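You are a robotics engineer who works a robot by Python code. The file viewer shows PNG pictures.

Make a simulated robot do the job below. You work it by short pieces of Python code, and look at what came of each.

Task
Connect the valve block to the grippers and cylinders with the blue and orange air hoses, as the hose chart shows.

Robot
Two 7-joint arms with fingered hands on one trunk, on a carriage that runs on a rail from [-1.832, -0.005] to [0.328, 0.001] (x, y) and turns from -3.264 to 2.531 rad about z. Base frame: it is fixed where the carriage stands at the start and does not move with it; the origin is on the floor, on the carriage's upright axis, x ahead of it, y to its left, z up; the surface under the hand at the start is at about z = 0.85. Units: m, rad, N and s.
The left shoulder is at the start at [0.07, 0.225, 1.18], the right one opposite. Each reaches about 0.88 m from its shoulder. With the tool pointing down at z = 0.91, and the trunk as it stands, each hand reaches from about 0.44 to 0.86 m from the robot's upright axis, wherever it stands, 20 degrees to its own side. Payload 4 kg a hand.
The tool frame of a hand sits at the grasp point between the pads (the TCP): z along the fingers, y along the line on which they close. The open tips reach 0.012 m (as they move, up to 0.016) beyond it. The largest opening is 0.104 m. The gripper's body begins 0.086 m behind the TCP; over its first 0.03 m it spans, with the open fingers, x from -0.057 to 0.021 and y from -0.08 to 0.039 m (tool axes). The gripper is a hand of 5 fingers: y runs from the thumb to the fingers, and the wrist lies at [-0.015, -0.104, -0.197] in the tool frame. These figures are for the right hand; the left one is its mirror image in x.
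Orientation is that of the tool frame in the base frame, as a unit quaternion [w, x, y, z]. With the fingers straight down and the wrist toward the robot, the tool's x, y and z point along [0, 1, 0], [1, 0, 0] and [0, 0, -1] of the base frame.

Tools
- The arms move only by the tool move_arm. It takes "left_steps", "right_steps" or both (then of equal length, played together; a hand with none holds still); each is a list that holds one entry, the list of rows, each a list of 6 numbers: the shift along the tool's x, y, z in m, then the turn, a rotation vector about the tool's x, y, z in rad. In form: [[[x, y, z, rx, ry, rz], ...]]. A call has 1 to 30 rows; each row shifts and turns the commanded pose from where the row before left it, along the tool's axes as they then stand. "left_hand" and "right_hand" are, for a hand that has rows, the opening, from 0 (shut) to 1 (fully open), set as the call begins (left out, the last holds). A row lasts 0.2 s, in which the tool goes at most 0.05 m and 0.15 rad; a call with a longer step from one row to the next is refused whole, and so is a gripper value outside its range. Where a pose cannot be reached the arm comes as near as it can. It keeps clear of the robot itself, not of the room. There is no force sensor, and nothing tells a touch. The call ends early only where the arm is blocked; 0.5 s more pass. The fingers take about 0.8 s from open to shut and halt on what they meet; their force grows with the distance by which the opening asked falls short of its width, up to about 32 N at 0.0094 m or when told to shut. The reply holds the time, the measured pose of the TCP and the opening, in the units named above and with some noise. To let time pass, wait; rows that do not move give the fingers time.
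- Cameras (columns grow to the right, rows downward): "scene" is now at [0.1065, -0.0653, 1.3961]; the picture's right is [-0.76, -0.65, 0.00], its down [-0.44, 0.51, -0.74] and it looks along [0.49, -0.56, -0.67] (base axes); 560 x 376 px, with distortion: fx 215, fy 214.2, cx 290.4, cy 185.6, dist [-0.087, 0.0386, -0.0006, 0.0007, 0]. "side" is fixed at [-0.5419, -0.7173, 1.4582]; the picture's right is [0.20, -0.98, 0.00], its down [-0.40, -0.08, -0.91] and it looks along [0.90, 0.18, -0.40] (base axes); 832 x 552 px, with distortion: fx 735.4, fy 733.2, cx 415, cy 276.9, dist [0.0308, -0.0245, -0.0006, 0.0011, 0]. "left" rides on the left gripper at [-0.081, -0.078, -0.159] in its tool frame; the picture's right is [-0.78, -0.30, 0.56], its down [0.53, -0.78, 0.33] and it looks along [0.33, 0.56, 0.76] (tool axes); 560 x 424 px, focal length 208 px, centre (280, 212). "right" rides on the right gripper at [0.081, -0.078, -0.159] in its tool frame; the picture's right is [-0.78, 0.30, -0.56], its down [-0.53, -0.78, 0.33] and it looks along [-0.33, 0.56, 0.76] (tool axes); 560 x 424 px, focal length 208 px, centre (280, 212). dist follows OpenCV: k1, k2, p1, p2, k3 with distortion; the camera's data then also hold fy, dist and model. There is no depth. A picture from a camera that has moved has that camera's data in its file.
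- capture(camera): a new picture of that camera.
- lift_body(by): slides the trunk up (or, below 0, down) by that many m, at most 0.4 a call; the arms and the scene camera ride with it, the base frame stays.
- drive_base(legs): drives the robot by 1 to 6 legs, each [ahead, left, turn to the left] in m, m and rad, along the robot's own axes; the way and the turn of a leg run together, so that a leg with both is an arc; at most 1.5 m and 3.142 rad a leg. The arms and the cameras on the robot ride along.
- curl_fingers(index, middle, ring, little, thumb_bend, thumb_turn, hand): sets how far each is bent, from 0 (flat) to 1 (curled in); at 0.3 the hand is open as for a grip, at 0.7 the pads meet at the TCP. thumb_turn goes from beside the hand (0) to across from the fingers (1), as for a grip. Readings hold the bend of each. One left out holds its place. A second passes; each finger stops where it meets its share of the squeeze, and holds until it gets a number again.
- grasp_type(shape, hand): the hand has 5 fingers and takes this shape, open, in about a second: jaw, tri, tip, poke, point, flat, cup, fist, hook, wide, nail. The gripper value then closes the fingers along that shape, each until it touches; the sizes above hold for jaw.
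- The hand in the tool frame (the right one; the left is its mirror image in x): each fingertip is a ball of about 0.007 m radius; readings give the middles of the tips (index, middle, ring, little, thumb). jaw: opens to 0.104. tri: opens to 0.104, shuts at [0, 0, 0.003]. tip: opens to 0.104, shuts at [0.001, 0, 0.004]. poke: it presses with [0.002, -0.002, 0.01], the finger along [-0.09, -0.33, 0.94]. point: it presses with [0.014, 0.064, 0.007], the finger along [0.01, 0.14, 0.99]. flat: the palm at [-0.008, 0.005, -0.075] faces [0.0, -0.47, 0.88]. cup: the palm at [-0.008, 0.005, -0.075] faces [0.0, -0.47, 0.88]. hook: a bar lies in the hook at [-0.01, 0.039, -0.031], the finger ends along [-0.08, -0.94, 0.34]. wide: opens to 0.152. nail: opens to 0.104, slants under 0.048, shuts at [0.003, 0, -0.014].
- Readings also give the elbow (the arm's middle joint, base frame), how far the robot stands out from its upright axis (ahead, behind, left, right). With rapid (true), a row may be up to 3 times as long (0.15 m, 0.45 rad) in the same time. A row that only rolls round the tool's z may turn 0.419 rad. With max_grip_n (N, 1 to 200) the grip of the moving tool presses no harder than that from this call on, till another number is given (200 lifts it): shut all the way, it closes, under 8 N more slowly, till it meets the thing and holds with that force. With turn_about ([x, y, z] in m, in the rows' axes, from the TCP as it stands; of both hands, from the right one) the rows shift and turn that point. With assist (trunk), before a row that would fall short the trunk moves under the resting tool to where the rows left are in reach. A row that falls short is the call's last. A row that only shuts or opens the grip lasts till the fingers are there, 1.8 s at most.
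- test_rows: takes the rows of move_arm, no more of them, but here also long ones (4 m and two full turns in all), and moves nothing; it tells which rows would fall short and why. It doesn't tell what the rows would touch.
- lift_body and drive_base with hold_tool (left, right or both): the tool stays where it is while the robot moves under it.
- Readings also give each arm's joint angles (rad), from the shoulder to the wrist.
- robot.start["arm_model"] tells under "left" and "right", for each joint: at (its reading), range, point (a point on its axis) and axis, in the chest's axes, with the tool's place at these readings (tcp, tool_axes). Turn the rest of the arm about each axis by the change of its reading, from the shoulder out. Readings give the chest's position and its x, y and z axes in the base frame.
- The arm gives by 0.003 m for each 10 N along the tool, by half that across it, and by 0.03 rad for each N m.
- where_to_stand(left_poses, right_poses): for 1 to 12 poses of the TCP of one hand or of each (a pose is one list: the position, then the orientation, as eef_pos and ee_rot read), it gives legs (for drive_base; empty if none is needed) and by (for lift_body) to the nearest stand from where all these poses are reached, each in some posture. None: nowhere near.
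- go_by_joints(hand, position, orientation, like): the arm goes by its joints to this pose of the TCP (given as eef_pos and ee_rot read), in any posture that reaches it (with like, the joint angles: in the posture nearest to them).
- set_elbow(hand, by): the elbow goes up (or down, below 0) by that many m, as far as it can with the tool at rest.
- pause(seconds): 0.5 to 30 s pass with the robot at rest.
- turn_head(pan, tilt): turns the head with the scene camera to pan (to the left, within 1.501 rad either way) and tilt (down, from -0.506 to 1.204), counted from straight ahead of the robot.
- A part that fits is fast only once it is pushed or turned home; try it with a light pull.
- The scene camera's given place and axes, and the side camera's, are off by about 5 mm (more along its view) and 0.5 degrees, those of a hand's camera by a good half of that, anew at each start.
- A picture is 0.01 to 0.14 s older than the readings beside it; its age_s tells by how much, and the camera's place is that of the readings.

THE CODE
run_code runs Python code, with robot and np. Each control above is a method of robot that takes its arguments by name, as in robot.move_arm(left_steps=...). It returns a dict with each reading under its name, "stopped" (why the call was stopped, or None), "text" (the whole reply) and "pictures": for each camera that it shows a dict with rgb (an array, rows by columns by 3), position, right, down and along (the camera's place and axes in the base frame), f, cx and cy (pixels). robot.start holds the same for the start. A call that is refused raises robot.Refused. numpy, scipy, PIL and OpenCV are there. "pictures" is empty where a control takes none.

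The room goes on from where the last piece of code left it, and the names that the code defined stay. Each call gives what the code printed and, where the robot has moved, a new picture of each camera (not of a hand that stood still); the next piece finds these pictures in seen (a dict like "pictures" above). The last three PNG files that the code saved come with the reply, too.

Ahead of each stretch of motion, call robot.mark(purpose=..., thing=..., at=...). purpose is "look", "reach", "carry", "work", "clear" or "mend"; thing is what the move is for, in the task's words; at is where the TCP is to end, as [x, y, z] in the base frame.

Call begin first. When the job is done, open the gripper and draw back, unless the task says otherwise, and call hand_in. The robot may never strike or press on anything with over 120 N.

Request:
begin()

```text
The code runs in /workdir/runs/start0.
t: 0.0
left_eef_pos: [0.6062, -0.055, 1.1695]
left_ee_rot: [-0.001, 0.707, 0.707, 0.0]
left_finger_gap: 0.1033
left_shape: jaw
left_bend: [0.3, 0.3, 0.3, 0.3, 0.3, 0.97]
left_fingertips: [[-0.0064, 0.0582, 0.0035], [0.0105, 0.0589, 0.005], [0.028, 0.0596, -0.0005], [0.0429, 0.0568, -0.0197], [0.0005, -0.0593, 0.003]]
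left_joint angles: [1.45, -0.098, -0.754, 1.346, 0.506, -1.986, 0.848]
left_elbow: [0.4053, 0.1783, 1.1533]
right_eef_pos: [0.3957, -0.4298, 1.131]
right_ee_rot: [0.001, 0.707, 0.708, -0.001]
right_finger_gap: 0.1036
right_shape: jaw
right_bend: [0.3, 0.3, 0.3, 0.3, 0.3, 0.97]
right_fingertips: [[0.006, 0.0579, 0.0032], [-0.0105, 0.0595, 0.0042], [-0.0282, 0.0596, 0.0009], [-0.0432, 0.0574, -0.0194], [-0.0002, -0.0583, 0.0021]]
right_joint angles: [0.166, 1.269, 0.613, 2.164, 1.408, -1.81, 0.415]
right_elbow: [0.1006, -0.5551, 1.0932]
trunk travel left (down, up): [-0.675, 0.265]
robot x, y, heading: [-0.0005, 0.0008, 0.001]
stands out: [0.683, 2.053, 0.285, 0.625]
chest position: [0.0002, -0.0004, 1.1793]
chest axes: [[1.0, 0.0, 0.0], [0.0, 1.0, 0.0], [0.0, 0.0, 1.0]]
head pan, tilt: [-0.859, 0.731]
at 0 s; pictures: scene, right, left, side
```

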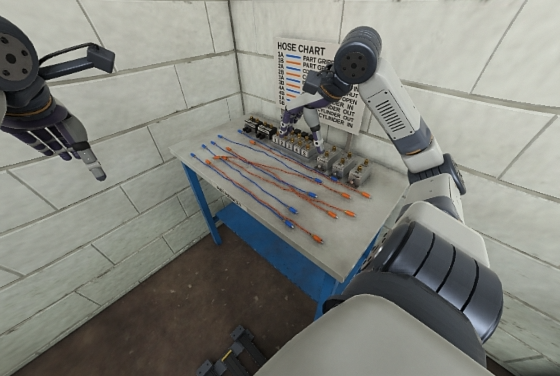

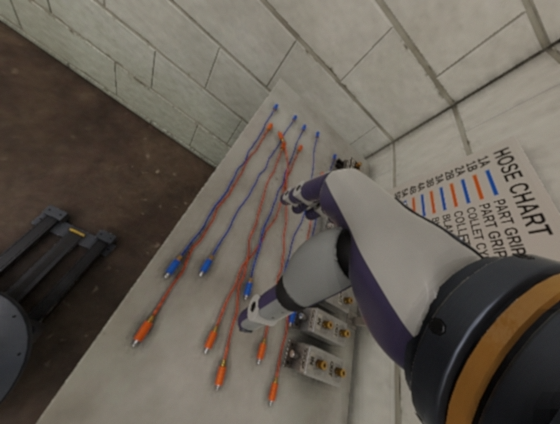

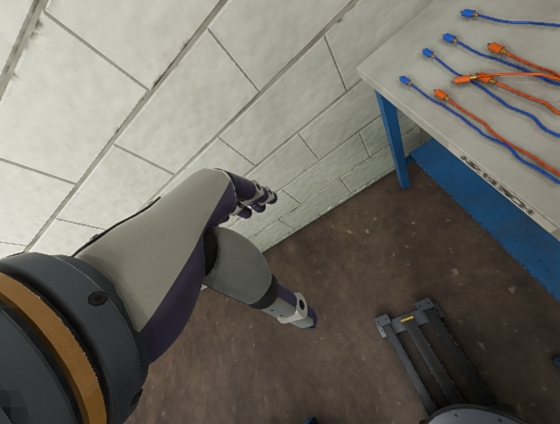

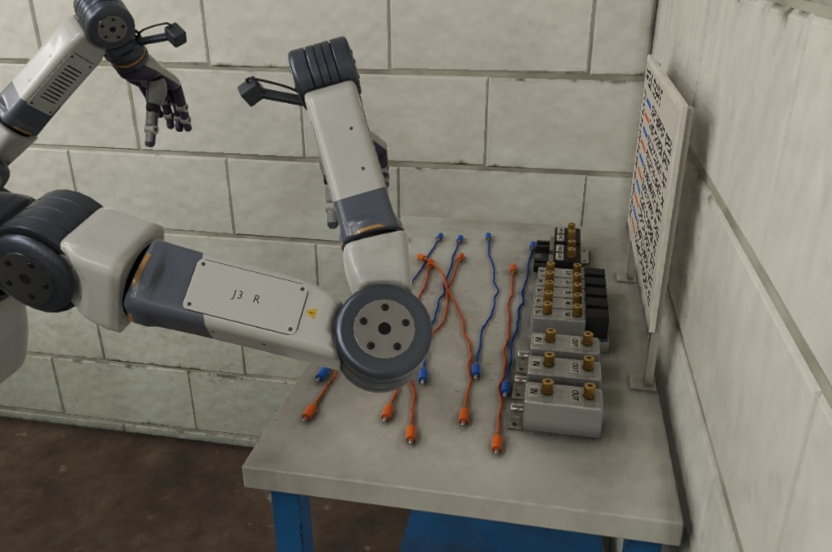

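```python
import numpy as np, cv2, json
from PIL import Image
s=robot.start
print(s.keys())
for k,v in s.items():
    if k not in('pictures','text'): print(k,v)
for k,p in s['pictures'].items():
    print(k,{a:(b if a!='rgb' else b.shape) for a,b in p.items()})
print([m for m in dir(robot) if not m.startswith('_')])
def up(img,box,sc,name):
    x0,y0,x1,y1=box
    im=Image.fromarray(img[y0:y1,x0:x1]).resize((int((x1-x0)*sc),int((y1-y0)*sc)),Image.LANCZOS); im.save(name)
P=s['pictures']
up(P['scene']['rgb'],(160,20,420,280),4,'a.png')
up(P['side']['rgb'],(280,200,680,480),3,'b.png')
up(P['right']['rgb'],(120,80,560,424),3,'c.png')
```

```text
dict_keys(['stopped', 'text', 't', 'left_eef_pos', 'left_ee_rot', 'left_finger_gap', 'left_shape', 'left_bend', 'left_fingertips', 'left_joint angles', 'left_elbow', 'right_eef_pos', 'right_ee_rot', 'right_finger_gap', 'right_shape', 'right_bend', 'right_fingertips', 'right_joint angles', 'right_elbow', 'trunk travel left (down, up)', 'robot x, y, heading', 'stands out', 'chest position', 'chest axes', 'head pan, tilt', 'pictures', 'arm_model'])
stopped None
t 0.0
left_eef_pos [0.6062, -0.055, 1.1695]
left_ee_rot [-0.001, 0.707, 0.707, 0.0]
left_finger_gap 0.1033
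left_shape jaw
left_bend [0.3, 0.3, 0.3, 0.3, 0.3, 0.97]
left_fingertips [[-0.0064, 0.0582, 0.0035], [0.0105, 0.0589, 0.005], [0.028, 0.0596, -0.0005], [0.0429, 0.0568, -0.0197], [0.0005, -0.0593, 0.003]]
left_joint angles [1.45, -0.098, -0.754, 1.346, 0.506, -1.986, 0.848]
left_elbow [0.4053, 0.1783, 1.1533]
right_eef_pos [0.3957, -0.4298, 1.131]
right_ee_rot [0.001, 0.707, 0.708, -0.001]
right_finger_gap 0.1036
right_shape jaw
right_bend [0.3, 0.3, 0.3, 0.3, 0.3, 0.97]
right_fingertips [[0.006, 0.0579, 0.0032], [-0.0105, 0.0595, 0.0042], [-0.0282, 0.0596, 0.0009], [-0.0432, 0.0574, -0.0194], [-0.0002, -0.0583, 0.0021]]
right_joint angles [0.166, 1.269, 0.613, 2.164, 1.408, -1.81, 0.415]
right_elbow [0.1006, -0.5551, 1.0932]
trunk travel left (down, up) [-0.675, 0.265]
robot x, y, heading [-0.0005, 0.0008, 0.001]
stands out [0.683, 2.053, 0.285, 0.625]
chest position [0.0002, -0.0004, 1.1793]
chest axes [[1.0, 0.0, 0.0], [0.0, 1.0, 0.0], [0.0, 0.0, 1.0]]
head pan, tilt [-0.859, 0.731]
arm_model {'left': {'at': [1.45107, -0.09844, -0.75398, 1.34565, 0.50667, -1.98653, 0.84788], 'range': [[-1.15192, 2.96706], [-0.40143, 2.56563], [-2.56563, 2.56563], [0.03491, 2.51327], [-2.86234, 2.86234], [-2.00713, 2.00713], [-3.00197, 3.00197]], 'point': [[0.07, 0.155, 0.0], [0.07, 0.225, 0.0], [0.1708, 0.215, -0.0121], [0.4063, 0.1779, -0.0258], [0.4501, 0.1088, 0.039], [0.5024, -0.0405, 0.1884], [0.5355, -0.0405, 0.1445]], 'axis': [[0.0, -1.0, 0.0], [0.1194, 0.0, 0.9928], [-0.988, 0.0983, 0.1188], [-0.1529, -0.7254, -0.6711], [-0.2403, 0.686, -0.6868], [-0.5988, -0.6616, -0.4513], [-0.6019, 0.0, 0.7986]], 'slides': [False, False, False, False, False, False, False], 'tcp': [0.6068, -0.0555, -0.0088], 'tool_axes': [[-0.0001, 1.0, 0.0], [1.0, 0.0001, 0.0001], [0.0001, 0.0, -1.0]]}, 'right':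 {'at': [0.16546, 1.26938, 0.61244, 2.16386, 1.40831, -1.81026, 0.41574], 'range': [[-1.15192, 2.96706], [-0.40143, 2.56563], [-2.56563, 2.56563], [0.03491, 2.51327], [-2.86234, 2.86234], [-2.00713, 2.00713], [-3.00197, 3.00197]], 'point': [[0.07, -0.155, 0.0], [0.07, -0.225, 0.0], [0.075, -0.3224, -0.0299], [0.1009, -0.5531, -0.086], [0.1678, -0.5307, -0.0091], [0.2912, -0.4453, 0.1485], [0.3243, -0.4453, 0.1045]], 'axis': [[0.0, -1.0, 0.0], [-0.9863, 0.0, -0.1647], [0.0489, -0.9549, -0.2928], [-0.6957, -0.2429, 0.6761], [0.567, 0.3922, 0.7243], [0.3227, -0.9148, 0.2428], [0.6018, 0.0004, -0.7986]], 'slides': [False, False, False, False, False, False, False], 'tcp': [0.3956, -0.4303, -0.0488], 'tool_axes': [[-0.0001, 1.0, 0.0004], [1.0, 0.0001, 0.0], [0.0, 0.0004, -1.0]]}}
scene {'position': array([ 0.1065, -0.0653,  1.3961]), 'right': array([-0.7567, -0.6538,  0.    ]), 'down': array([-0.4367,  0.5055, -0.7441]), 'along': array([ 0.4865, -0.5631, -0.668 ]), 'f': 215.0, 'cx': 290.4, 'cy': 185.6, 'fy': 214.2, 'dist': array([-0.087 ,  0.0386, -0.0006,  0.0007,  0.    ]), 'model': 'radial', 'age_s': 0.022, 'rgb': (376, 560, 3)}
right {'position': array([ 0.3177, -0.3478,  1.2916]), 'right': array([ 0.295 , -0.7773,  0.5558]), 'down': array([-0.7779, -0.5331, -0.3327]), 'along': array([ 0.5549, -0.3342, -0.7619]), 'f': 208.0, 'cx': 280.0, 'cy': 212.0, 'age_s': 0.039, 'rgb': (424, 560, 3)}
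left {'position': array([ 0.53  , -0.1365,  1.3296]), 'right': array([-0.2954, -0.7757, -0.5576]), 'down': array([-0.7778,  0.5343, -0.3313]), 'along': array([ 0.5549,  0.3358, -0.7611]), 'f': 208.0, 'cx': 280.0, 'cy': 212.0, 'age_s': 0.02, 'rgb': (424, 560, 3)}
side {'position': array([-0.5419, -0.7173,  1.4582]), 'right': array([ 0.202 , -0.9794,  0.    ]), 'down': array([-0.3954, -0.0816, -0.9149]), 'along': array([ 0.896 ,  0.1848, -0.4037]), 'f': 735.4, 'cx': 415.0, 'cy': 276.9, 'fy': 733.2, 'dist': array([ 0.0308, -0.0245, -0.0006,  0.0011,  0.    ]), 'model': 'radial', 'age_s': 0.039, 'rgb': (552, 832, 3)}
['Refused', 'start']
at 0 s; pictures: a.png, b.png, c.png
```

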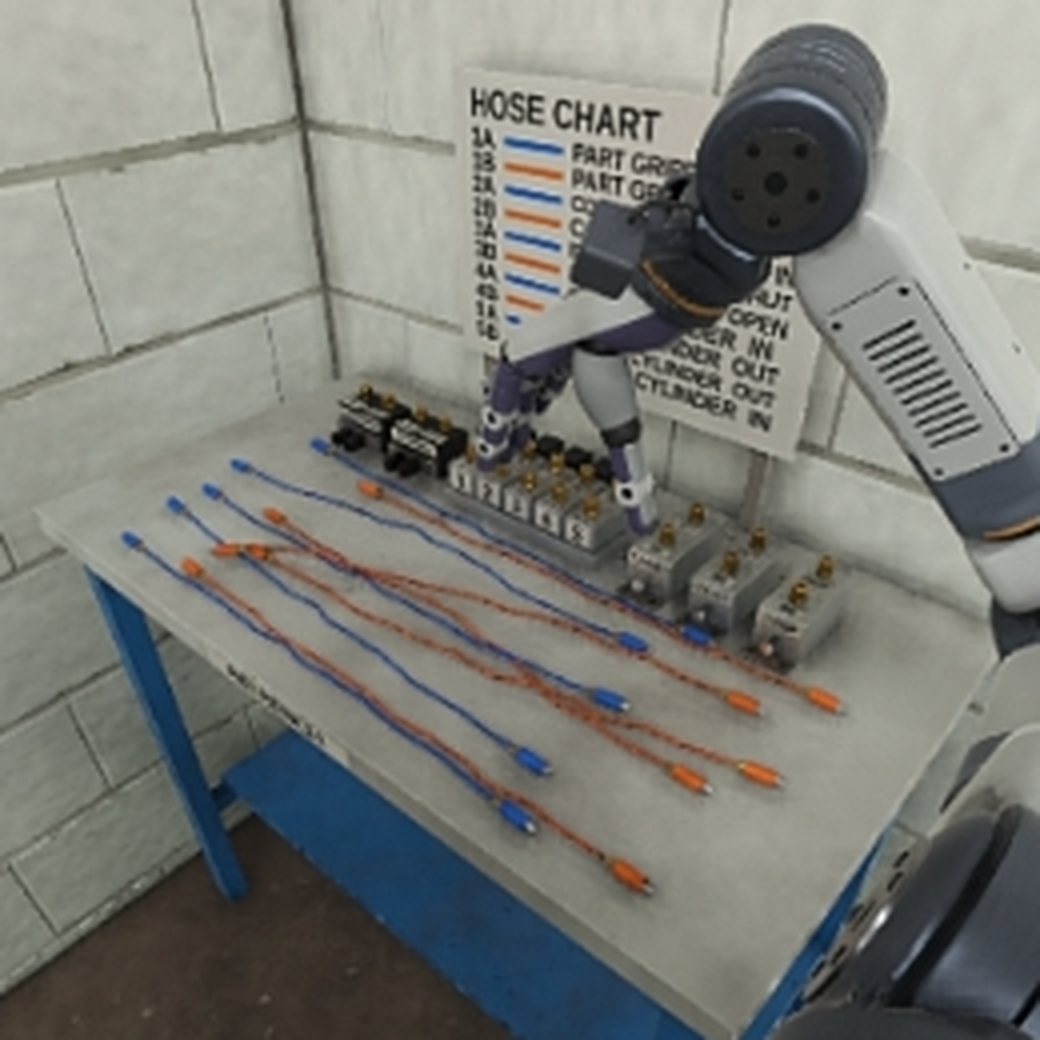

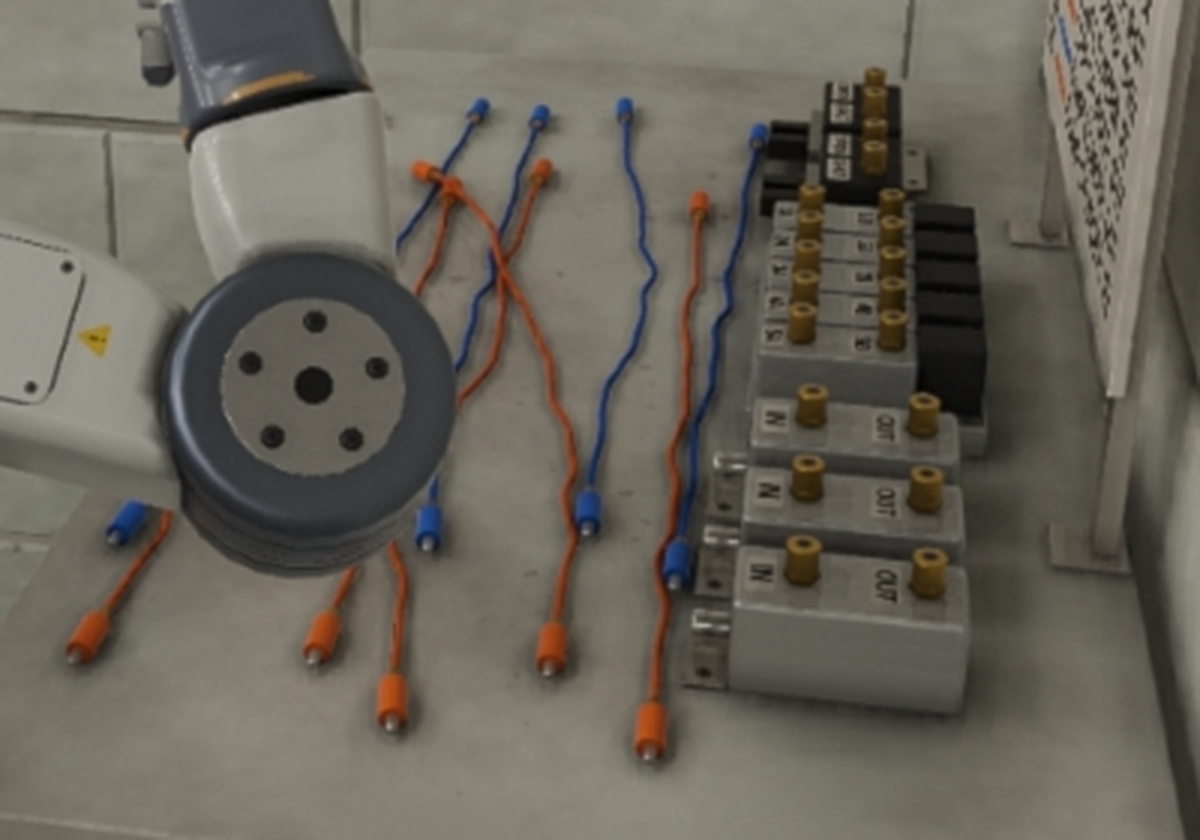

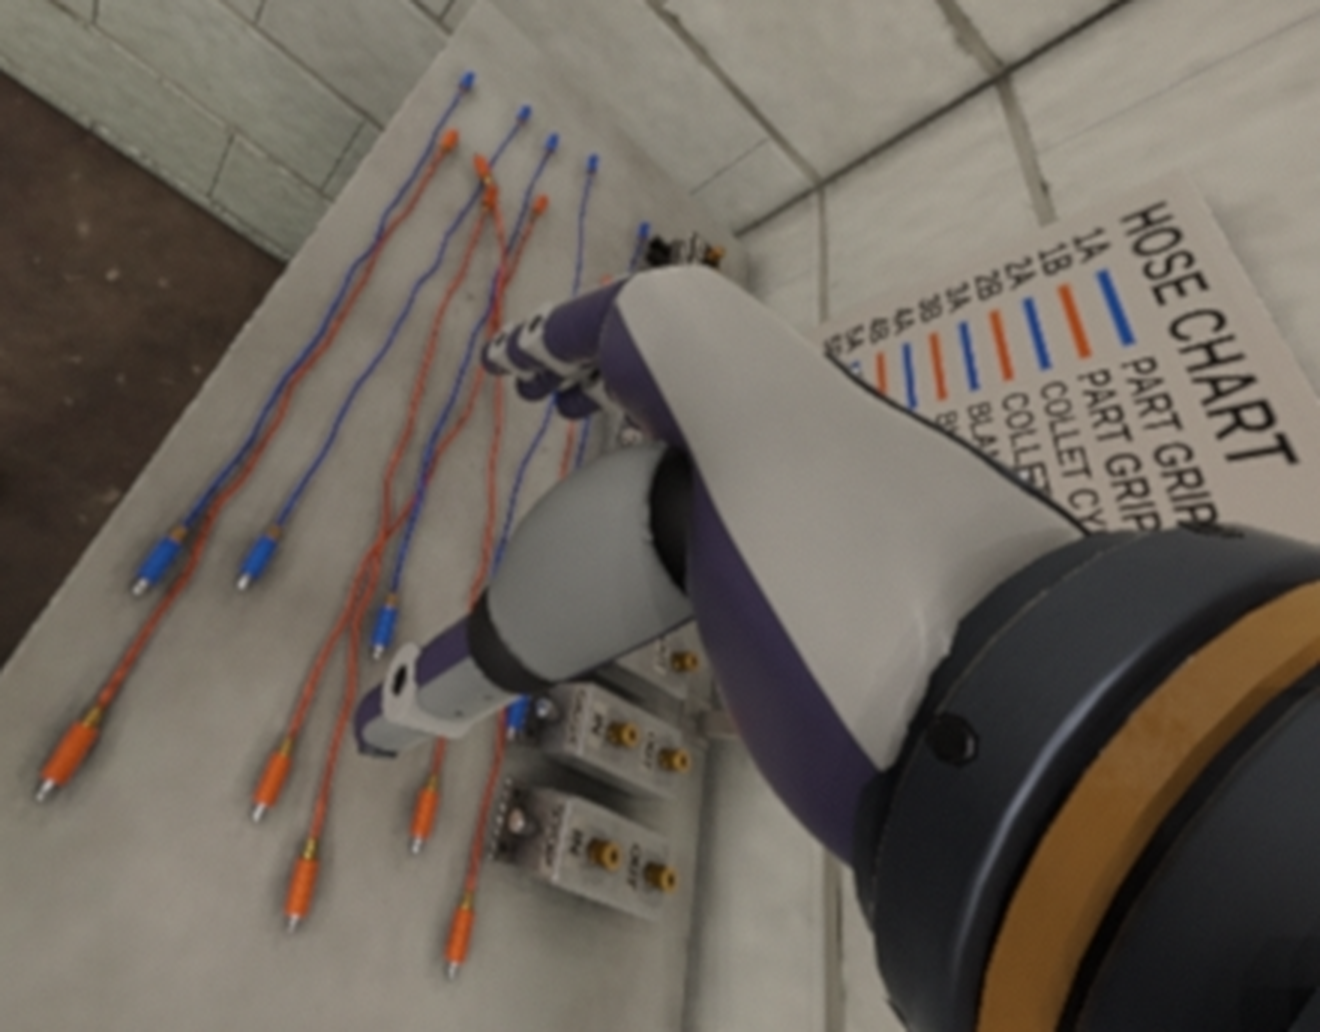

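```python
import os
from scipy.spatial.transform import Rotation as Rot
def K(p): return np.array([[p['f'],0,p['cx']],[0,p.get('fy',p['f']),p['cy']],[0,0,1.]])
def D(p): return np.array(p['dist'],float) if 'dist' in p and p['dist'] is not None else np.zeros(5)
def Rc(p):
    R=np.stack([p['right'],p['down'],p['along']],1).astype(float)
    u,s_,vt=np.linalg.svd(R); return u@vt
def ray(p,uv):
    n=cv2.undistortPointsIter(np.array([[uv]],float),K(p),D(p),None,None,(cv2.TERM_CRITERIA_COUNT|cv2.TERM_CRITERIA_EPS,100,1e-9))[0,0]
    d=Rc(p)@np.array([n[0],n[1],1]); return np.array(p['position'],float),d/np.linalg.norm(d)
def onz(p,uv,z):
    o,d=ray(p,uv); return o+d*(z-o[2])/d[2]
def proj(p,X):
    X=np.atleast_2d(np.array(X,float)); Xc=(X-p['position'])@Rc(p)
    uv,_=cv2.projectPoints(Xc,np.zeros(3),np.zeros(3),K(p),D(p)); return uv[:,0]
def tri(obs):
    A=np.zeros((3,3));b=np.zeros(3)
    for p,uv in obs:
        o,d=ray(p,uv);M=np.eye(3)-np.outer(d,d);A+=M;b+=M@o
    X=np.linalg.solve(A,b)
    return X,[np.round(proj(p,X)[0]-uv,1) for p,uv in obs]
np.set_printoptions(precision=4,suppress=True,linewidth=160)
P0=P
sc=lambda x,y:(160+x/4-.5,20+y/4-.5); sd=lambda x,y:(280+x/3-.5,200+y/3-.5); rr=lambda x,y:(120+x/3-.5,80+y/3-.5)
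for name,a,b,c in [('o1',(630,876),(88,636),(68,757)),('o2',(688,778),(322,637),(271,779)),('o3',(760,774),(393,700),(302,886)),('o4',(741,702),(552,645),(425,814)),('o5',(821,700),(651,728),(460,937)),
  ('cyl3 IN',(799,590),(803,544),(611,855)),('cyl3 OUT',(826,562),(929,556),(667,878))]:
    print(name,tri([(P['scene'],sc(*a)),(P['side'],sd(*b)),(P['right'],rr(*c))]))
for uv in [(170,148),(343,281),(411,175),(245,112)]: print(onz(P['scene'],uv,0.85))
for uv in [(243,467),(682,525),(630,228)]: print(onz(P['side'],uv,0.85))
print(os.listdir('.'))
```

```text
o1 (array([ 0.2873, -0.3909,  0.8602]), [array([-0.8, -0.4]), array([-1. ,  0.7]), array([0.6, 1.4])])
o2 (array([ 0.3081, -0.4994,  0.8597]), [array([-1. , -0.5]), array([-1.2,  1.3]), array([0.7, 1.7])])
o3 (array([ 0.2651, -0.5427,  0.8598]), [array([-0.9, -0.7]), array([-1.4,  1.7]), array([0.5, 1.6])])
o4 (array([ 0.3201, -0.6072,  0.861 ]), [array([-0.6, -0.8]), array([-1.3,  1.9]), array([0.3, 1. ])])
o5 (array([ 0.2657, -0.6586,  0.8605]), [array([-0.3, -0.9]), array([-1.7,  2.3]), array([0.3, 0.4])])
cyl3 IN (array([ 0.3345, -0.7183,  0.9197]), [array([-0.8, -1.4]), array([-1.3,  3.2]), array([-0.1,  1.4])])
cyl3 OUT (array([ 0.3344, -0.7739,  0.9208]), [array([-0.8, -1.1]), array([-1.3,  3. ]), array([0.5, 1.5])])
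[ 1.1303 -0.3493  0.85  ]
[ 0.1601 -0.3345  0.85  ]
[ 0.1705 -0.9004  0.85  ]
[ 1.1756 -0.8653  0.85  ]
[ 0.1672 -0.3447  0.85  ]
[ 0.1727 -0.8846  0.85  ]
[ 1.1981 -0.8859  0.85  ]
['now.json', '.link', '.new', 'a.png', '.mark', 'c.png', '.shown', 'printed.txt', 'pics', 'b.png']
at 0 s; pictures: none, as the robot has not moved
```

```python
def cap(cam,n=1):
    ps=[]
    for i in range(n):
        r=robot.capture(camera=cam); ps.append(r['pictures'][cam])
    p=dict(ps[-1]); p['rgb']=np.clip(np.mean([q['rgb'].astype(float) for q in ps],0)+.5,0,255).astype(np.uint8)
    for k in('position','right','down','along'): p[k]=np.mean([q[k] for q in ps],0)
    p['r']={k:v for k,v in r.items() if k not in('pictures',)}
    p['sd']=np.std([q['position'] for q in ps],0), np.std([q['along'] for q in ps],0)
    return p
V0={c:cap(c,6) for c in('scene','side','right','left')}
for c in V0: print(c,V0[c]['position'],V0[c]['sd'])
print(V0['left']['r'])
def rect(p,o,ex,ey,w,h,res):
    u,v=np.meshgrid(np.arange(int(w/res))*res,np.arange(int(h/res))*res)
    X=np.array(o)+u[...,None]*np.array(ex)+v[...,None]*np.array(ey)
    uv=projf(p,X.reshape(-1,3)).reshape(u.shape+(2,)).astype(np.float32)
    return cv2.remap(p['rgb'],uv[...,0],uv[...,1],cv2.INTER_CUBIC)
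def projf(p,X):
    Xc=(np.atleast_2d(X)-p['position'])@Rc(p); z=np.where(Xc[:,2]>1e-3,Xc[:,2],1e-3); x=Xc[:,0]/z;y=Xc[:,1]/z
    k1,k2,p1,p2,k3=D(p); r2=x*x+y*y; f=1+k1*r2+k2*r2*r2+k3*r2**3
    xd=x*f+2*p1*x*y+p2*(r2+2*x*x); yd=y*f+p1*(r2+2*y*y)+2*p2*x*y
    return np.stack([p['f']*xd+p['cx'],p.get('fy',p['f'])*yd+p['cy']],1)
def zoom(p,box,s,name=None,grid=10,pts=None):
    img=p['rgb'] if isinstance(p,dict) else p
    x0,y0,x1,y1=[int(v) for v in box]
    M=np.array([[s,0,-(x0-.5)*s-.5],[0,s,-(y0-.5)*s-.5]],float)
    im=cv2.warpAffine(img,M,(int((x1-x0)*s),int((y1-y0)*s)),flags=cv2.INTER_CUBIC)
    if grid:
        for x in range((x0//grid+1)*grid,x1,grid):
            X=int((x-x0+.5)*s); cv2.line(im,(X,0),(X,8),(255,255,0),1); cv2.putText(im,str(x),(X-12,20),0,.38,(255,255,0),1)
        for y in range((y0//grid+1)*grid,y1,grid):
            Y=int((y-y0+.5)*s); cv2.line(im,(0,Y),(8,Y),(255,255,0),1); cv2.putText(im,str(y),(10,Y+4),0,.38,(255,255,0),1)
    if pts is not None:
        for q in np.atleast_2d(pts):
            cv2.drawMarker(im,(int(round((q[0]-x0+.5)*s-.5)),int(round((q[1]-y0+.5)*s-.5))),(0,255,0),cv2.MARKER_CROSS,9,1)
    if name: Image.fromarray(im).save(name)
    return im
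zoom(V0['side'],(500,210,630,440),5,'a.png')
zoom(V0['scene'],(230,100,380,200),8,'b.png')
print(tri([(V0['scene'],(275,37)),(V0['side'],(648,56))]))
ims=[rect(V0[c],(0.90,-0.85,1.33),(-1,0,0),(0,0,-1),0.55,0.40,0.001) for c in('scene','side','right')]
Image.fromarray(np.vstack(ims)).save('c.png')
```

```text
scene [ 0.1065 -0.0653  1.3961] (array([0., 0., 0.]), array([0., 0., 0.]))
side [-0.5419 -0.7173  1.4582] (array([0., 0., 0.]), array([0., 0., 0.]))
right [ 0.3177 -0.3478  1.2916] (array([0., 0., 0.]), array([0., 0., 0.]))
left [ 0.53   -0.1365  1.3296] (array([0., 0., 0.]), array([0., 0., 0.]))
{'stopped': None, 'text': 'taken', 'taken': ''}
(array([ 0.8699, -0.8468,  1.2825]), [array([-0.1, -1.5]), array([-0.5,  3.3])])
at 0 s; pictures: a.png, b.png, c.png
```

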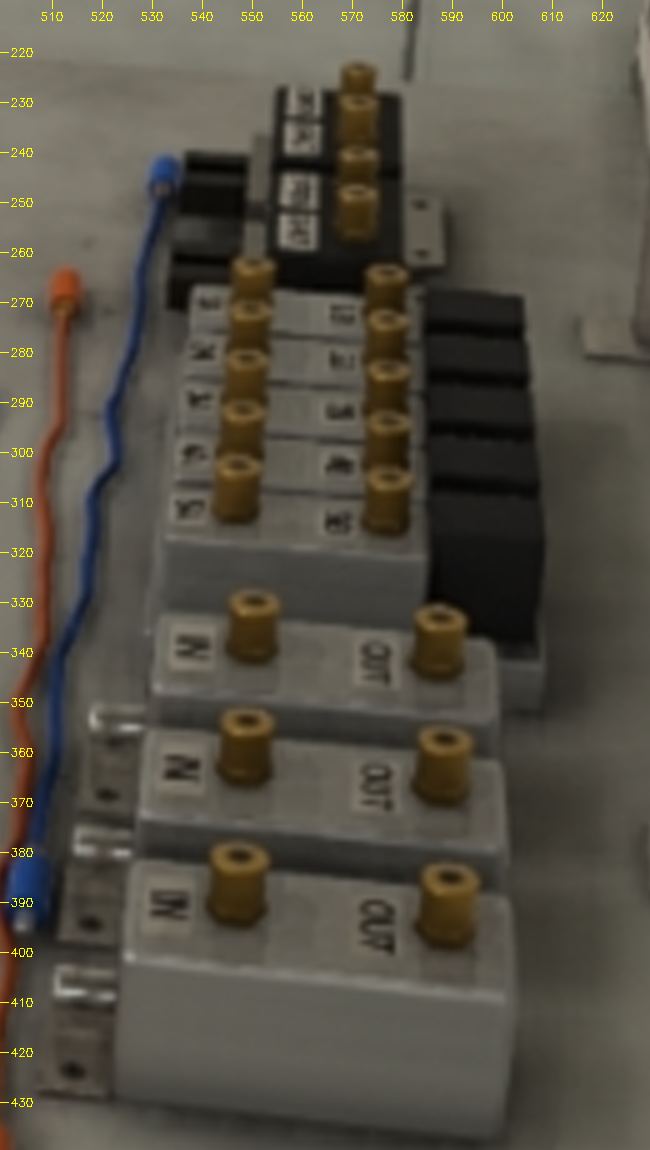

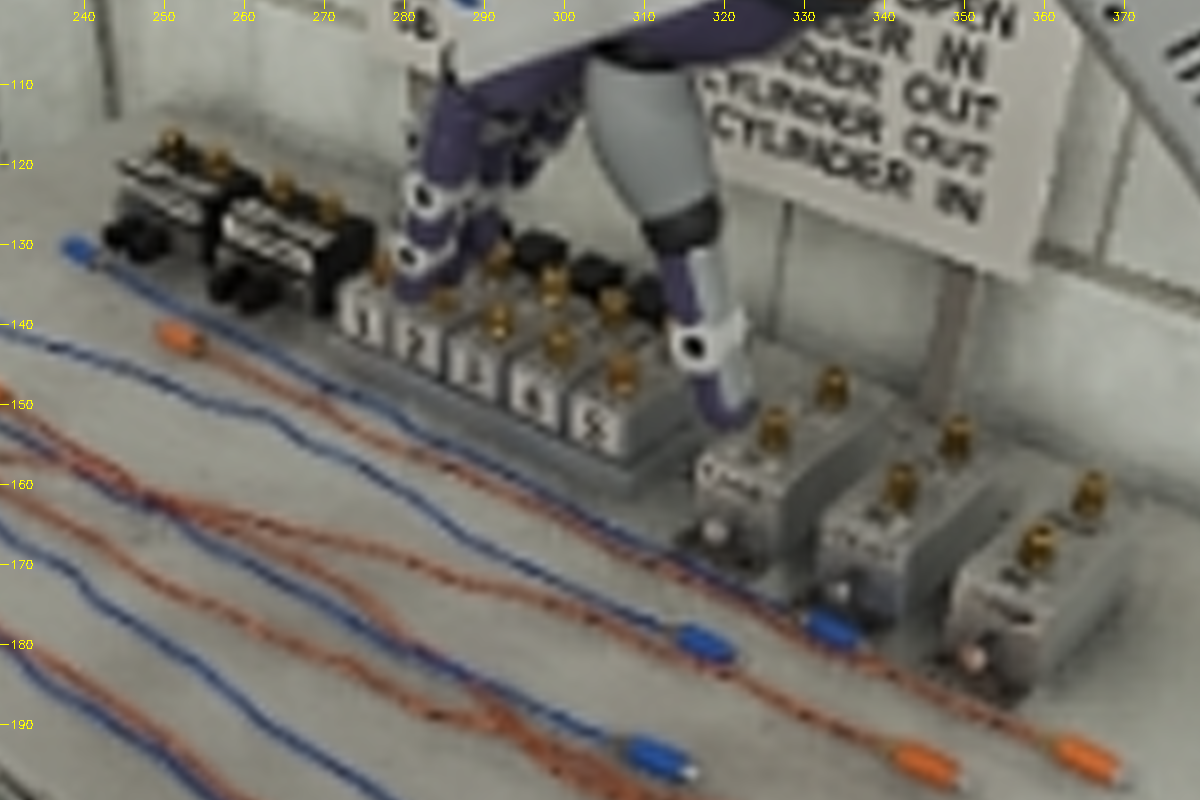

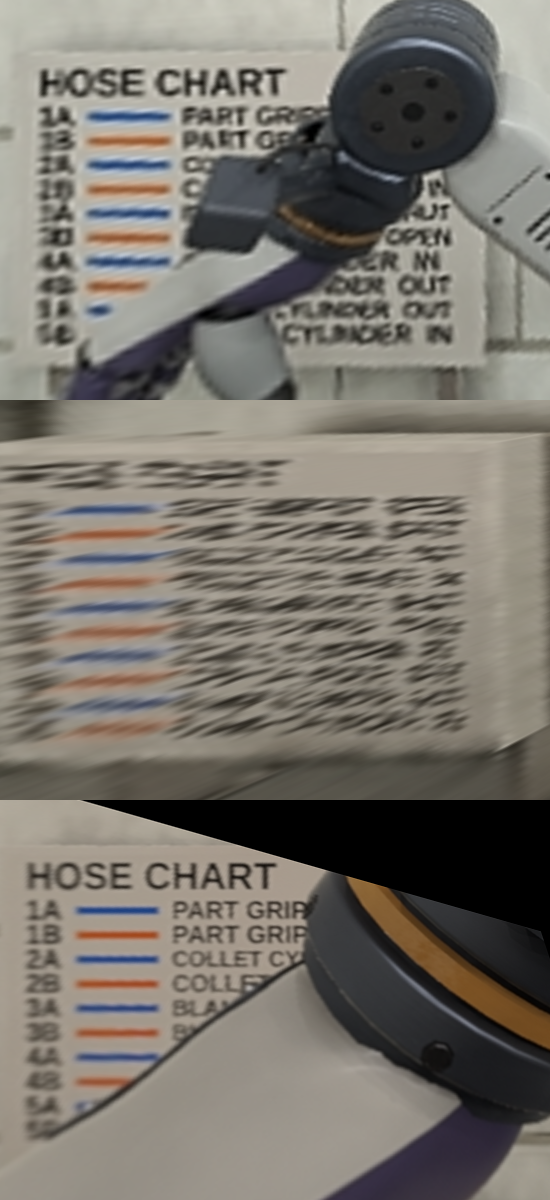

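```python
sb=lambda x,y:(230+(x+.5)/8-.5,100+(y+.5)/8-.5); sa=lambda x,y:(500+(x+.5)/5-.5,210+(y+.5)/5-.5)
ob={'G1a':((173,135),(358,70)),'G1b':((217,155),(358,102)),'G2a':((283,180),(357,154)),'G2b':((330,200),(357,192)),
'1A':((381,258),(253,265)),'3A':((499,311),(247,357)),'4A':((560,338),(243,409)),'5A':((623,367),(239,465)),'3B':((499,250),(388,369)),'4B':((554,274),(388,421)),'5B':((615,295),(389,477)),
'C1i':((775,420),(255,601)),'C1o':((836,376),(441,614)),'C2i':((903,475),(248,720)),'C2o':((959,426),(446,738)),'C3i':((1039,536),(240,856)),'C3o':((1093,483),(450,877))}
for k,(a,b) in ob.items():
    print(k,tri([(V0['scene'],sb(*a)),(V0['side'],sa(*b))]), onz(V0['side'],sa(*b),0.924))
AM=robot.start['arm_model']
def rotm(a,t):
    a=np.array(a,float);a/=np.linalg.norm(a);Kx=np.array([[0,-a[2],a[1]],[a[2],0,-a[0]],[-a[1],a[0],0]]);return np.eye(3)+np.sin(t)*Kx+(1-np.cos(t))*Kx@Kx
def fk(h,q,full=False):
    m=AM[h];R=np.eye(3);t=np.zeros(3);pts=[];axs=[]
    for i in range(7):
        p=np.array(m['point'][i]);a=np.array(m['axis'][i])
        pts.append(R@p+t);axs.append(R@a)
        Ri=rotm(a,q[i]-m['at'][i]); t=R@(p-Ri@p)+t; R=R@Ri
    P_=R@np.array(m['tcp'])+t; RR=R@np.array(m['tool_axes']).T
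    return (P_,RR,np.array(pts),np.array(axs)) if full else (P_,RR)
for h in AM:
    o=fk(h,np.zeros(7),True); print(h);[print(x) for x in o]
```

```text
G1a (array([ 0.9632, -0.7423,  0.928 ]), [array([-0.1, -1. ]), array([-0.8,  2.3])]) [ 0.9901 -0.7439  0.924 ]
G1b (array([ 0.9209, -0.7424,  0.9277]), [array([-0.1, -1.3]), array([-1.1,  2.9])]) [ 0.9494 -0.7444  0.924 ]
G2a (array([ 0.8603, -0.7428,  0.928 ]), [array([-0.1, -1.2]), array([-1. ,  2.8])]) [ 0.8871 -0.7448  0.924 ]
G2b (array([ 0.8195, -0.7432,  0.9274]), [array([-0.1, -1.3]), array([-1.1,  2.9])]) [ 0.8444 -0.7453  0.924 ]
1A (array([ 0.7419, -0.707 ,  0.9271]), [array([-0.1, -1. ]), array([-0.9,  2.2])]) [ 0.7604 -0.7081  0.924 ]
3A (array([ 0.6531, -0.7074,  0.9269]), [array([-0.1, -1.4]), array([-1.4,  3.2])]) [ 0.674  -0.7092  0.924 ]
4A (array([ 0.6101, -0.7077,  0.9263]), [array([-0.1, -1.4]), array([-1.5,  3.3])]) [ 0.6293 -0.7096  0.924 ]
5A (array([ 0.5677, -0.708 ,  0.9252]), [array([-0.1, -1.5]), array([-1.6,  3.5])]) [ 0.5841 -0.7101  0.924 ]
3B (array([ 0.6967, -0.7599,  0.9176]), [array([0.1, 0.8]), array([ 0.8, -1.9])]) [ 0.6735 -0.7581  0.924 ]
4B (array([ 0.6557, -0.7603,  0.916 ]), [array([0.1, 0.8]), array([ 0.8, -2. ])]) [ 0.6294 -0.7583  0.924 ]
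5B (array([ 0.6124, -0.7613,  0.9164]), [array([0.1, 1.2]), array([ 1.2, -2.8])]) [ 0.5849 -0.7589  0.924 ]
C1i (array([ 0.4781, -0.7172,  0.9238]), [array([-0.1, -1.1]), array([-1.3,  2.7])]) [ 0.4872 -0.7188  0.924 ]
C1o (array([ 0.4768, -0.7724,  0.9254]), [array([-0.1, -1.3]), array([-1.5,  3.1])]) [ 0.4901 -0.7748  0.924 ]
C2i (array([ 0.4043, -0.7178,  0.9235]), [array([-0.1, -1.2]), array([-1.5,  2.8])]) [ 0.4119 -0.7196  0.924 ]
C2o (array([ 0.4046, -0.7736,  0.924 ]), [array([-0.1, -1.1]), array([-1.4,  2.7])]) [ 0.413  -0.7756  0.924 ]
C3i (array([ 0.3314, -0.7184,  0.9221]), [array([-0.1, -1.2]), array([-1.6,  2.9])]) [ 0.3362 -0.7203  0.924 ]
C3o (array([ 0.331 , -0.7739,  0.923 ]), [array([-0.1, -1.1]), array([-1.5,  2.9])]) [ 0.337  -0.7759  0.924 ]
left
[ 0.0347  0.2099 -0.8803]
[[ 0.0001  0.7987 -0.6017]
 [ 1.     -0.      0.0001]
 [ 0.0001 -0.6017 -0.7987]]
[[ 0.07    0.155   0.    ]
 [ 0.07    0.225   0.    ]
 [ 0.07    0.225  -0.102 ]
 [ 0.09    0.2249 -0.34  ]
 [ 0.07    0.225  -0.4424]
 [ 0.07    0.2249 -0.66  ]
 [ 0.07    0.2249 -0.715 ]]
[[ 0.     -1.      0.    ]
 [ 1.      0.      0.    ]
 [-0.0001  0.      1.    ]
 [-0.     -1.      0.0001]
 [-0.      0.      1.    ]
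 [-0.0001 -1.      0.    ]
 [-0.0001  0.      1.    ]]
right
[ 0.0346 -0.2101 -0.8805]
[[-0.      0.7987 -0.6017]
 [ 1.      0.0001  0.0001]
 [ 0.0001 -0.6017 -0.7987]]
[[ 0.07   -0.155   0.    ]
 [ 0.07   -0.225   0.    ]
 [ 0.07   -0.225  -0.102 ]
 [ 0.09   -0.2251 -0.34  ]
 [ 0.07   -0.2251 -0.4424]
 [ 0.0699 -0.225  -0.66  ]
 [ 0.0699 -0.225  -0.7151]]
[[ 0.     -1.      0.    ]
 [-1.      0.     -0.    ]
 [ 0.     -0.     -1.    ]
 [ 0.0001 -1.0001  0.    ]
 [-0.     -0.     -1.    ]
 [ 0.0002 -1.     -0.    ]
 [ 0.0001  0.0001 -1.    ]]
at 0 s; pictures: none, as the robot has not moved
```

```python
def Rx(t): c,s=np.cos(t),np.sin(t); return np.array([[1,0,0],[0,c,-s],[0,s,c]])
def Ry(t): c,s=np.cos(t),np.sin(t); return np.array([[c,0,s],[0,1,0],[-s,0,c]])
def Rz(t): c,s=np.cos(t),np.sin(t); return np.array([[c,-s,0],[s,c,0],[0,0,1]])
def unit(v): v=np.array(v,float); return v/np.linalg.norm(v)
SG={'left':1,'right':-1}
Z0={h:fk(h,np.zeros(7),True) for h in AM}
LIM=np.array(AM['left']['range'])
def ik_all(h,p,R,psis=np.radians(np.arange(-180,180,6))):
    """p,R in chest frame -> list of (q,elbow,psi)"""
    sg=SG[h]; S=np.array([0.07,0.225*sg,0]); p0,R0=Z0[h][0],Z0[h][1]
    W0=np.array([0.07,0.225*sg,-0.66]); Rw=R@R0.T; W=p-Rw@(p0-W0)
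    d=np.linalg.norm(W-S); a=np.array([0.02,0,-0.34]); b=np.array([-0.02,0,-0.32]); la,lb=np.linalg.norm(a),np.linalg.norm(b)
    c=(d*d-la*la-lb*lb)/(2*la*lb)
    if abs(c)>1: return []
    q4=np.arccos(c)+np.arctan2(.02,.34)+np.arctan2(.02,.32)
    R4=Ry(-q4); w=a+R4@b; e1=unit(w); e2=unit(a-e1*(a@e1)); B0=np.stack([e1,e2,np.cross(e1,e2)],1)
    f1=unit(W-S); dn=np.array([0,0,-1.]); g=unit(dn-f1*(dn@f1)); gg=np.cross(f1,g)
    out=[]
    for ps in psis:
        f2=g*np.cos(ps)+gg*np.sin(ps)*sg; Rs=np.stack([f1,f2,np.cross(f1,f2)],1)@B0.T
        # Rs=Ry(-q1)Rx(sg q2)Rz(sg q3)
        for br in(0,1):
            bq=np.arcsin(np.clip(-Rs[1,2],-1,1)); 
            if br: bq=np.pi-bq if bq>0 else -np.pi-bq
            cb=np.cos(bq); s_=1 if cb>0 else -1
            aq=np.arctan2(s_*Rs[0,2],s_*Rs[2,2]); cq=np.arctan2(s_*Rs[1,0],s_*Rs[1,1])
            q1,q2,q3=-aq,sg*bq,sg*cq
            if not(LIM[0,0]<q1<LIM[0,1] and LIM[1,0]<q2<LIM[1,1] and LIM[2,0]<q3<LIM[2,1]): continue
            M=(Rs@R4).T@Rw
            for s6 in(1,-1):
                be=s6*np.arccos(np.clip(M[2,2],-1,1)); al=np.arctan2(s6*M[1,2],s6*M[0,2]); ga=np.arctan2(s6*M[2,1],-s6*M[2,0])
                q=np.array([q1,q2,q3,q4,sg*al,-be,sg*ga])
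                if np.all(q>LIM[:,0]) and np.all(q<LIM[:,1]): out.append((q,S+Rs@a,ps))
    return out
for h in AM:
    q=np.array(AM[h]['at']); p_,R_=fk(h,q); so=ik_all(h,p_,R_); 
    best=min(so,key=lambda s:np.abs(s[0]-q).max()); print(h,len(so),best[0],q,np.degrees(best[2]),np.abs(fk(h,best[0])[0]-p_).max())
def tochest(p,R,base): # base=(x,y,th,z)
    Rb=Rz(base[2]); return Rb.T@(np.array(p)-[base[0],base[1],base[3]]),Rb.T@R
def nip_tool(h,a):  # nipple direction in tool frame
    return np.array([SG[h]*np.sin(a),0,np.cos(a)])   # a: angle between tool z and nipple
def R_ins(h,a,lean):
    u=np.array([np.cos(lean),np.sin(lean),0]); dn=np.array([0,0,-1.])
    z=dn*np.cos(a)-u*np.sin(a); x=SG[h]*(dn*np.sin(a)+u*np.cos(a)); return np.stack([x,np.cross(z,x),z],1)
def R_pick(h,a,nd,roll=0):
    n=np.array([np.cos(nd),np.sin(nd),0]); dn=np.array([0,0,-1.])
    z=n*np.cos(a)+dn*np.sin(a); x=SG[h]*(n*np.sin(a)-dn*np.cos(a)); R=np.stack([x,np.cross(z,x),z],1)
    return rotm(n,-SG[h]*roll)@R
print(R_pick('right',np.radians(40),np.pi,0.17)@[0.081,-0.078,-0.159],R_pick('left',np.radians(40),0,0.17)@[-0.081,-0.078,-0.159])
a=np.radians(40)
def margin(q): return np.min(np.minimum(q-LIM[:,0],LIM[:,1]-q))
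def ok(h,p,R,base,mg=0.12):
    so=[s for s in ik_all(h,*tochest(p,R,base),psis=np.radians(np.arange(-30,121,10))) if margin(s[0])>mg and s[0][3]>0.35]
    return so
for name,p in [('G1a',(0.965,-0.743)),('G2b',(0.82,-0.743)),('1B',(0.745,-0.757)),('3B',(0.657,-0.757)),('5A',(0.569,-0.708)),('C1o',(0.479,-0.774)),('C3o',(0.332,-0.774))]:
  for h in('left','right'):
    s=''
    for th in(-0.6,-0.9,-1.2,-1.5,-1.8):
        L=[l for l in range(-60,300,10) if ok(h,(*p,0.945),R_ins(h,a,np.radians(l)),(0.328,0,th,1.18))]
        s+=f' th{th}: '+(f'{L[0]}..{L[-1]}({len(L)})' if L else '-')
    print(name,h,s)
zoom(V0['right'],(280,280,360,400),9,'a.png')
```

```text
left 44 [ 1.4679 -0.0811 -0.7843  1.3457  0.5469 -1.9737  0.8721] [ 1.4511 -0.0984 -0.754   1.3457  0.5067 -1.9865  0.8479] 48.00000000000001 1.880933377910142e-05
right 65 [ 0.1796  1.2638  0.6033  2.1638  1.4046 -1.8178  0.4148] [ 0.1655  1.2694  0.6124  2.1639  1.4083 -1.8103  0.4157] 48.00000000000001 7.972776207183785e-05
[0.1739 0.0837 0.0264] [-0.1739  0.0837  0.0264]
G1a left  th-0.6: - th-0.9: - th-1.2: - th-1.5: 60..110(6) th-1.8: 50..130(9)
G1a right  th-0.6: - th-0.9: - th-1.2: - th-1.5: - th-1.8: -
G2b left  th-0.6: - th-0.9: - th-1.2: 50..90(5) th-1.5: 30..120(10) th-1.8: 10..140(14)
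G2b right  th-0.6: 140..210(8) th-0.9: - th-1.2: - th-1.5: - th-1.8: -
1B left  th-0.6: - th-0.9: - th-1.2: 40..90(6) th-1.5: 20..120(11) th-1.8: 0..140(15)
1B right  th-0.6: 110..220(12) th-0.9: 140..200(7) th-1.2: - th-1.5: - th-1.8: -
3B left  th-0.6: - th-0.9: - th-1.2: 30..90(7) th-1.5: 0..120(13) th-1.8: -10..140(16)
3B right  th-0.6: 90..240(16) th-0.9: 110..220(12) th-1.2: 140..190(6) th-1.5: - th-1.8: -
5A left  th-0.6: - th-0.9: 30..50(3) th-1.2: 0..100(11) th-1.5: -20..130(16) th-1.8: -40..140(19)
5A right  th-0.6: 80..260(19) th-0.9: 80..250(18) th-1.2: 110..220(12) th-1.5: 150..200(6) th-1.8: -
C1o left  th-0.6: - th-0.9: - th-1.2: 20..60(5) th-1.5: -10..100(12) th-1.8: -30..120(16)
C1o right  th-0.6: 70..250(19) th-0.9: 70..230(17) th-1.2: 100..210(12) th-1.5: 130..190(7) th-1.8: -
C3o left  th-0.6: - th-0.9: - th-1.2: - th-1.5: -10..70(9) th-1.8: -30..100(14)
C3o right  th-0.6: 50..250(21) th-0.9: 60..240(19) th-1.2: 70..220(16) th-1.5: 90..200(12) th-1.8: 130..170(5)
at 0 s; pictures: a.png
```

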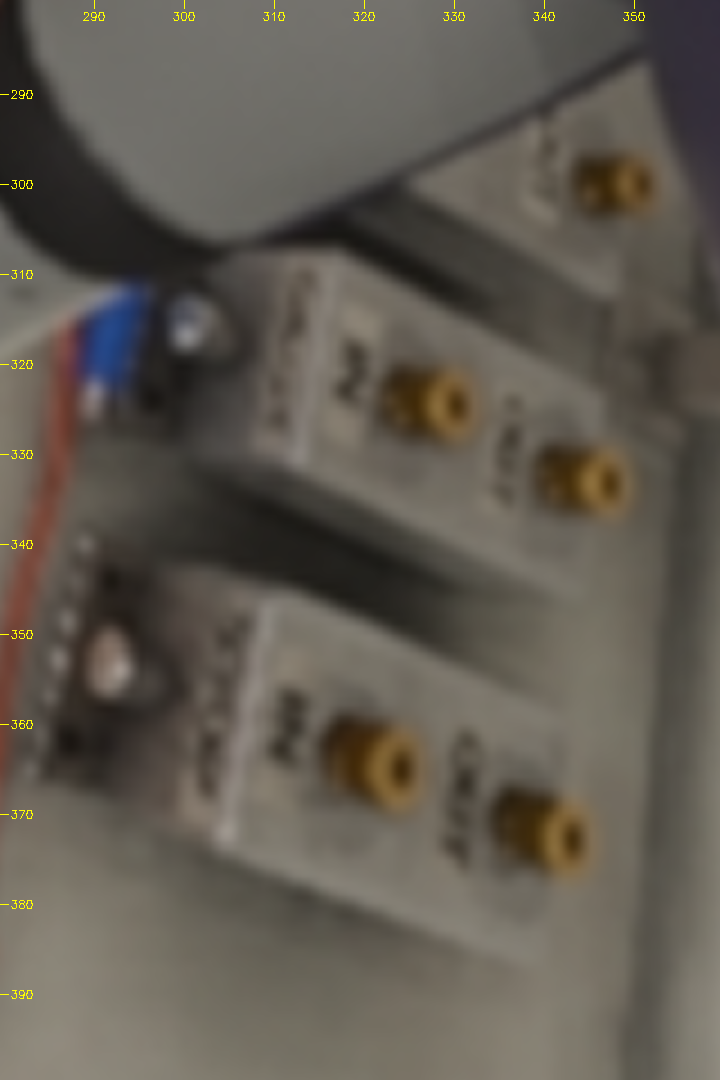

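```python
def R_pick(h,a,nd,roll=0):
    n=np.array([np.cos(nd),np.sin(nd),0]); dn=np.array([0,0,-1.])
    z=n*np.cos(a)+dn*np.sin(a); x=SG[h]*(n*np.sin(a)-dn*np.cos(a)); R=np.stack([x,np.cross(z,x),z],1)
    return rotm(n,SG[h]*roll)@R
ST=dict(robot.start)
LOG=[]
def upd(r):
    for k,v in r.items():
        if k not in('pictures','text'): ST[k]=v
    LOG.append({k:v for k,v in r.items() if k!='pictures'})
    if r.get('stopped'): print('STOPPED',r['stopped'])
    return r
robot.mark(purpose='reach',thing='air hoses on the bench',at=[0.354,-0.584,1.131])
r=upd(robot.drive_base(legs=[[0.328,0,0],[0,0,-0.7]]))
r=upd(robot.turn_head(pan=-0.42,tilt=0.70))
print(r['text'])
```

```text
t: 5.5
left_eef_pos: [0.755, -0.4311, 1.1715]
left_ee_rot: [0.0, 0.906, 0.423, 0.0]
left_finger_gap: 0.1033
left_shape: jaw
left_bend: [0.3, 0.3, 0.3, 0.3, 0.3, 0.97]
left_fingertips: [[-0.0064, 0.0582, 0.0035], [0.0105, 0.0589, 0.005], [0.028, 0.0596, -0.0005], [0.0429, 0.0568, -0.0197], [0.0005, -0.0593, 0.003]]
left_joint angles: [1.45, -0.098, -0.754, 1.346, 0.506, -1.986, 0.848]
left_elbow: [0.7527, -0.1251, 1.1567]
right_eef_pos: [0.3545, -0.5827, 1.1304]
right_ee_rot: [0.0, 0.906, 0.423, 0.0]
right_finger_gap: 0.1036
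right_shape: jaw
right_bend: [0.3, 0.3, 0.3, 0.3, 0.3, 0.97]
right_fingertips: [[0.006, 0.0579, 0.0032], [-0.0105, 0.0595, 0.0042], [-0.0282, 0.0596, 0.0009], [-0.0432, 0.0574, -0.0194], [-0.0002, -0.0583, 0.0021]]
right_joint angles: [0.166, 1.269, 0.613, 2.164, 1.408, -1.81, 0.415]
right_elbow: [0.0485, -0.4862, 1.0971]
trunk travel left (down, up): [-0.675, 0.265]
robot x, y, heading: [0.329, 0.0026, -0.702]
stands out: [0.683, 1.899, 0.285, 1.633]
chest position: [0.3274, 0.0018, 1.1802]
chest axes: [[0.7655, -0.6434, 0.0], [0.6434, 0.7655, 0.0], [0.0, 0.0, 1.0]]
head pan, tilt: [-0.421, 0.7]
at 5 s; pictures: scene, right, left, side
```

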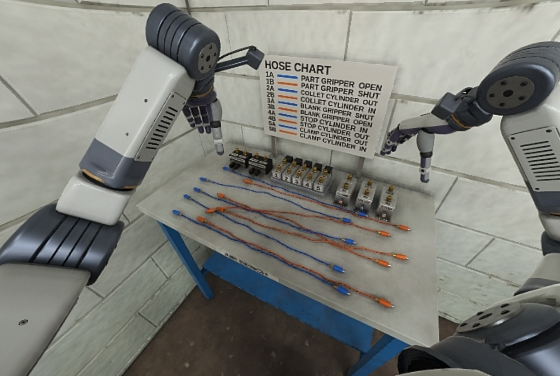

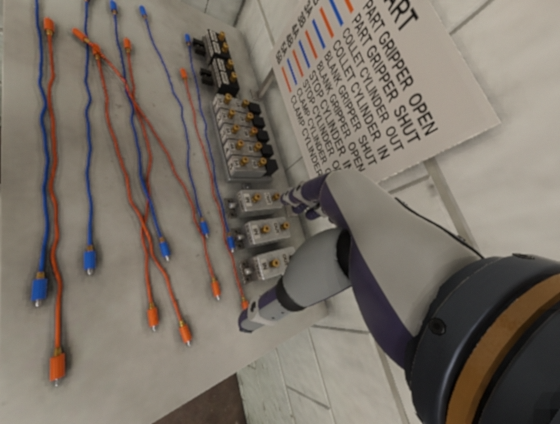

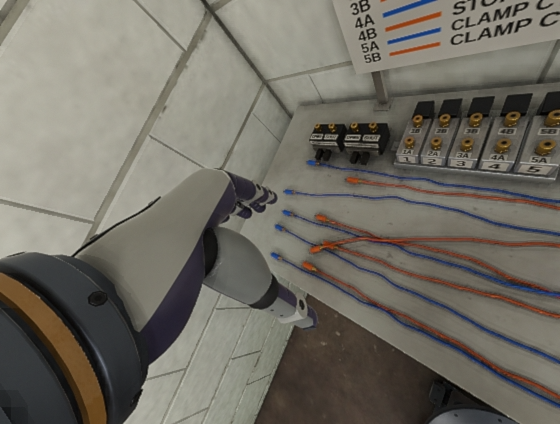

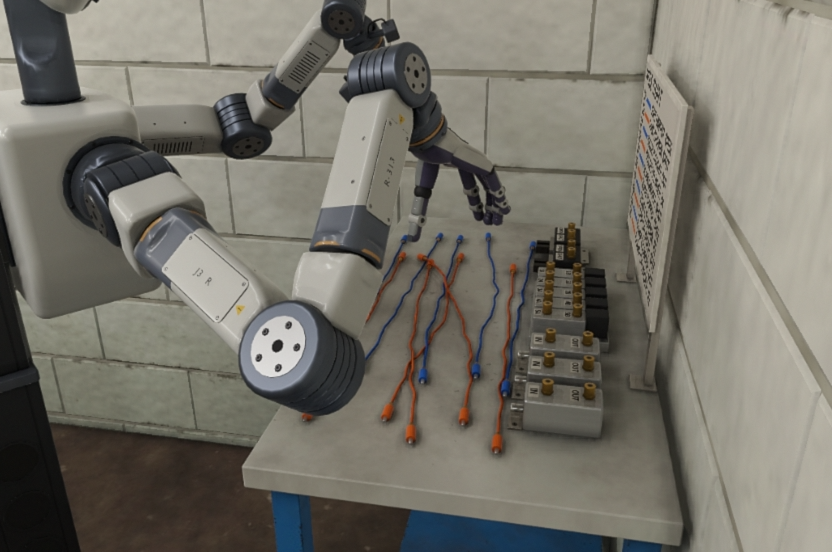

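```python
V1={c:cap(c,8) for c in('scene','side','right','left')}
ims=[rect(V1[c],(0.90,-0.85,1.30),(-1,0,0),(0,0,-1),0.55,0.34,0.0007) for c in('scene','right')]
Image.fromarray(np.vstack(ims)).save('a.png')
zoom(V1['left'],(300,90,560,195),5.5,'b.png',grid=20)
ims=[rect(V1[c],(1.02,-0.70,0.92),(-1,0,0),(0,0,-1),0.75,0.08,0.0005) for c in('scene','right','left')]
ims+=[rect(V0[c],(1.02,-0.70,0.92),(-1,0,0),(0,0,-1),0.75,0.08,0.0005) for c in('scene','right')]
Image.fromarray(np.vstack(ims)).save('c.png')
```

```text
at 5 s; pictures: a.png, b.png, c.png
```

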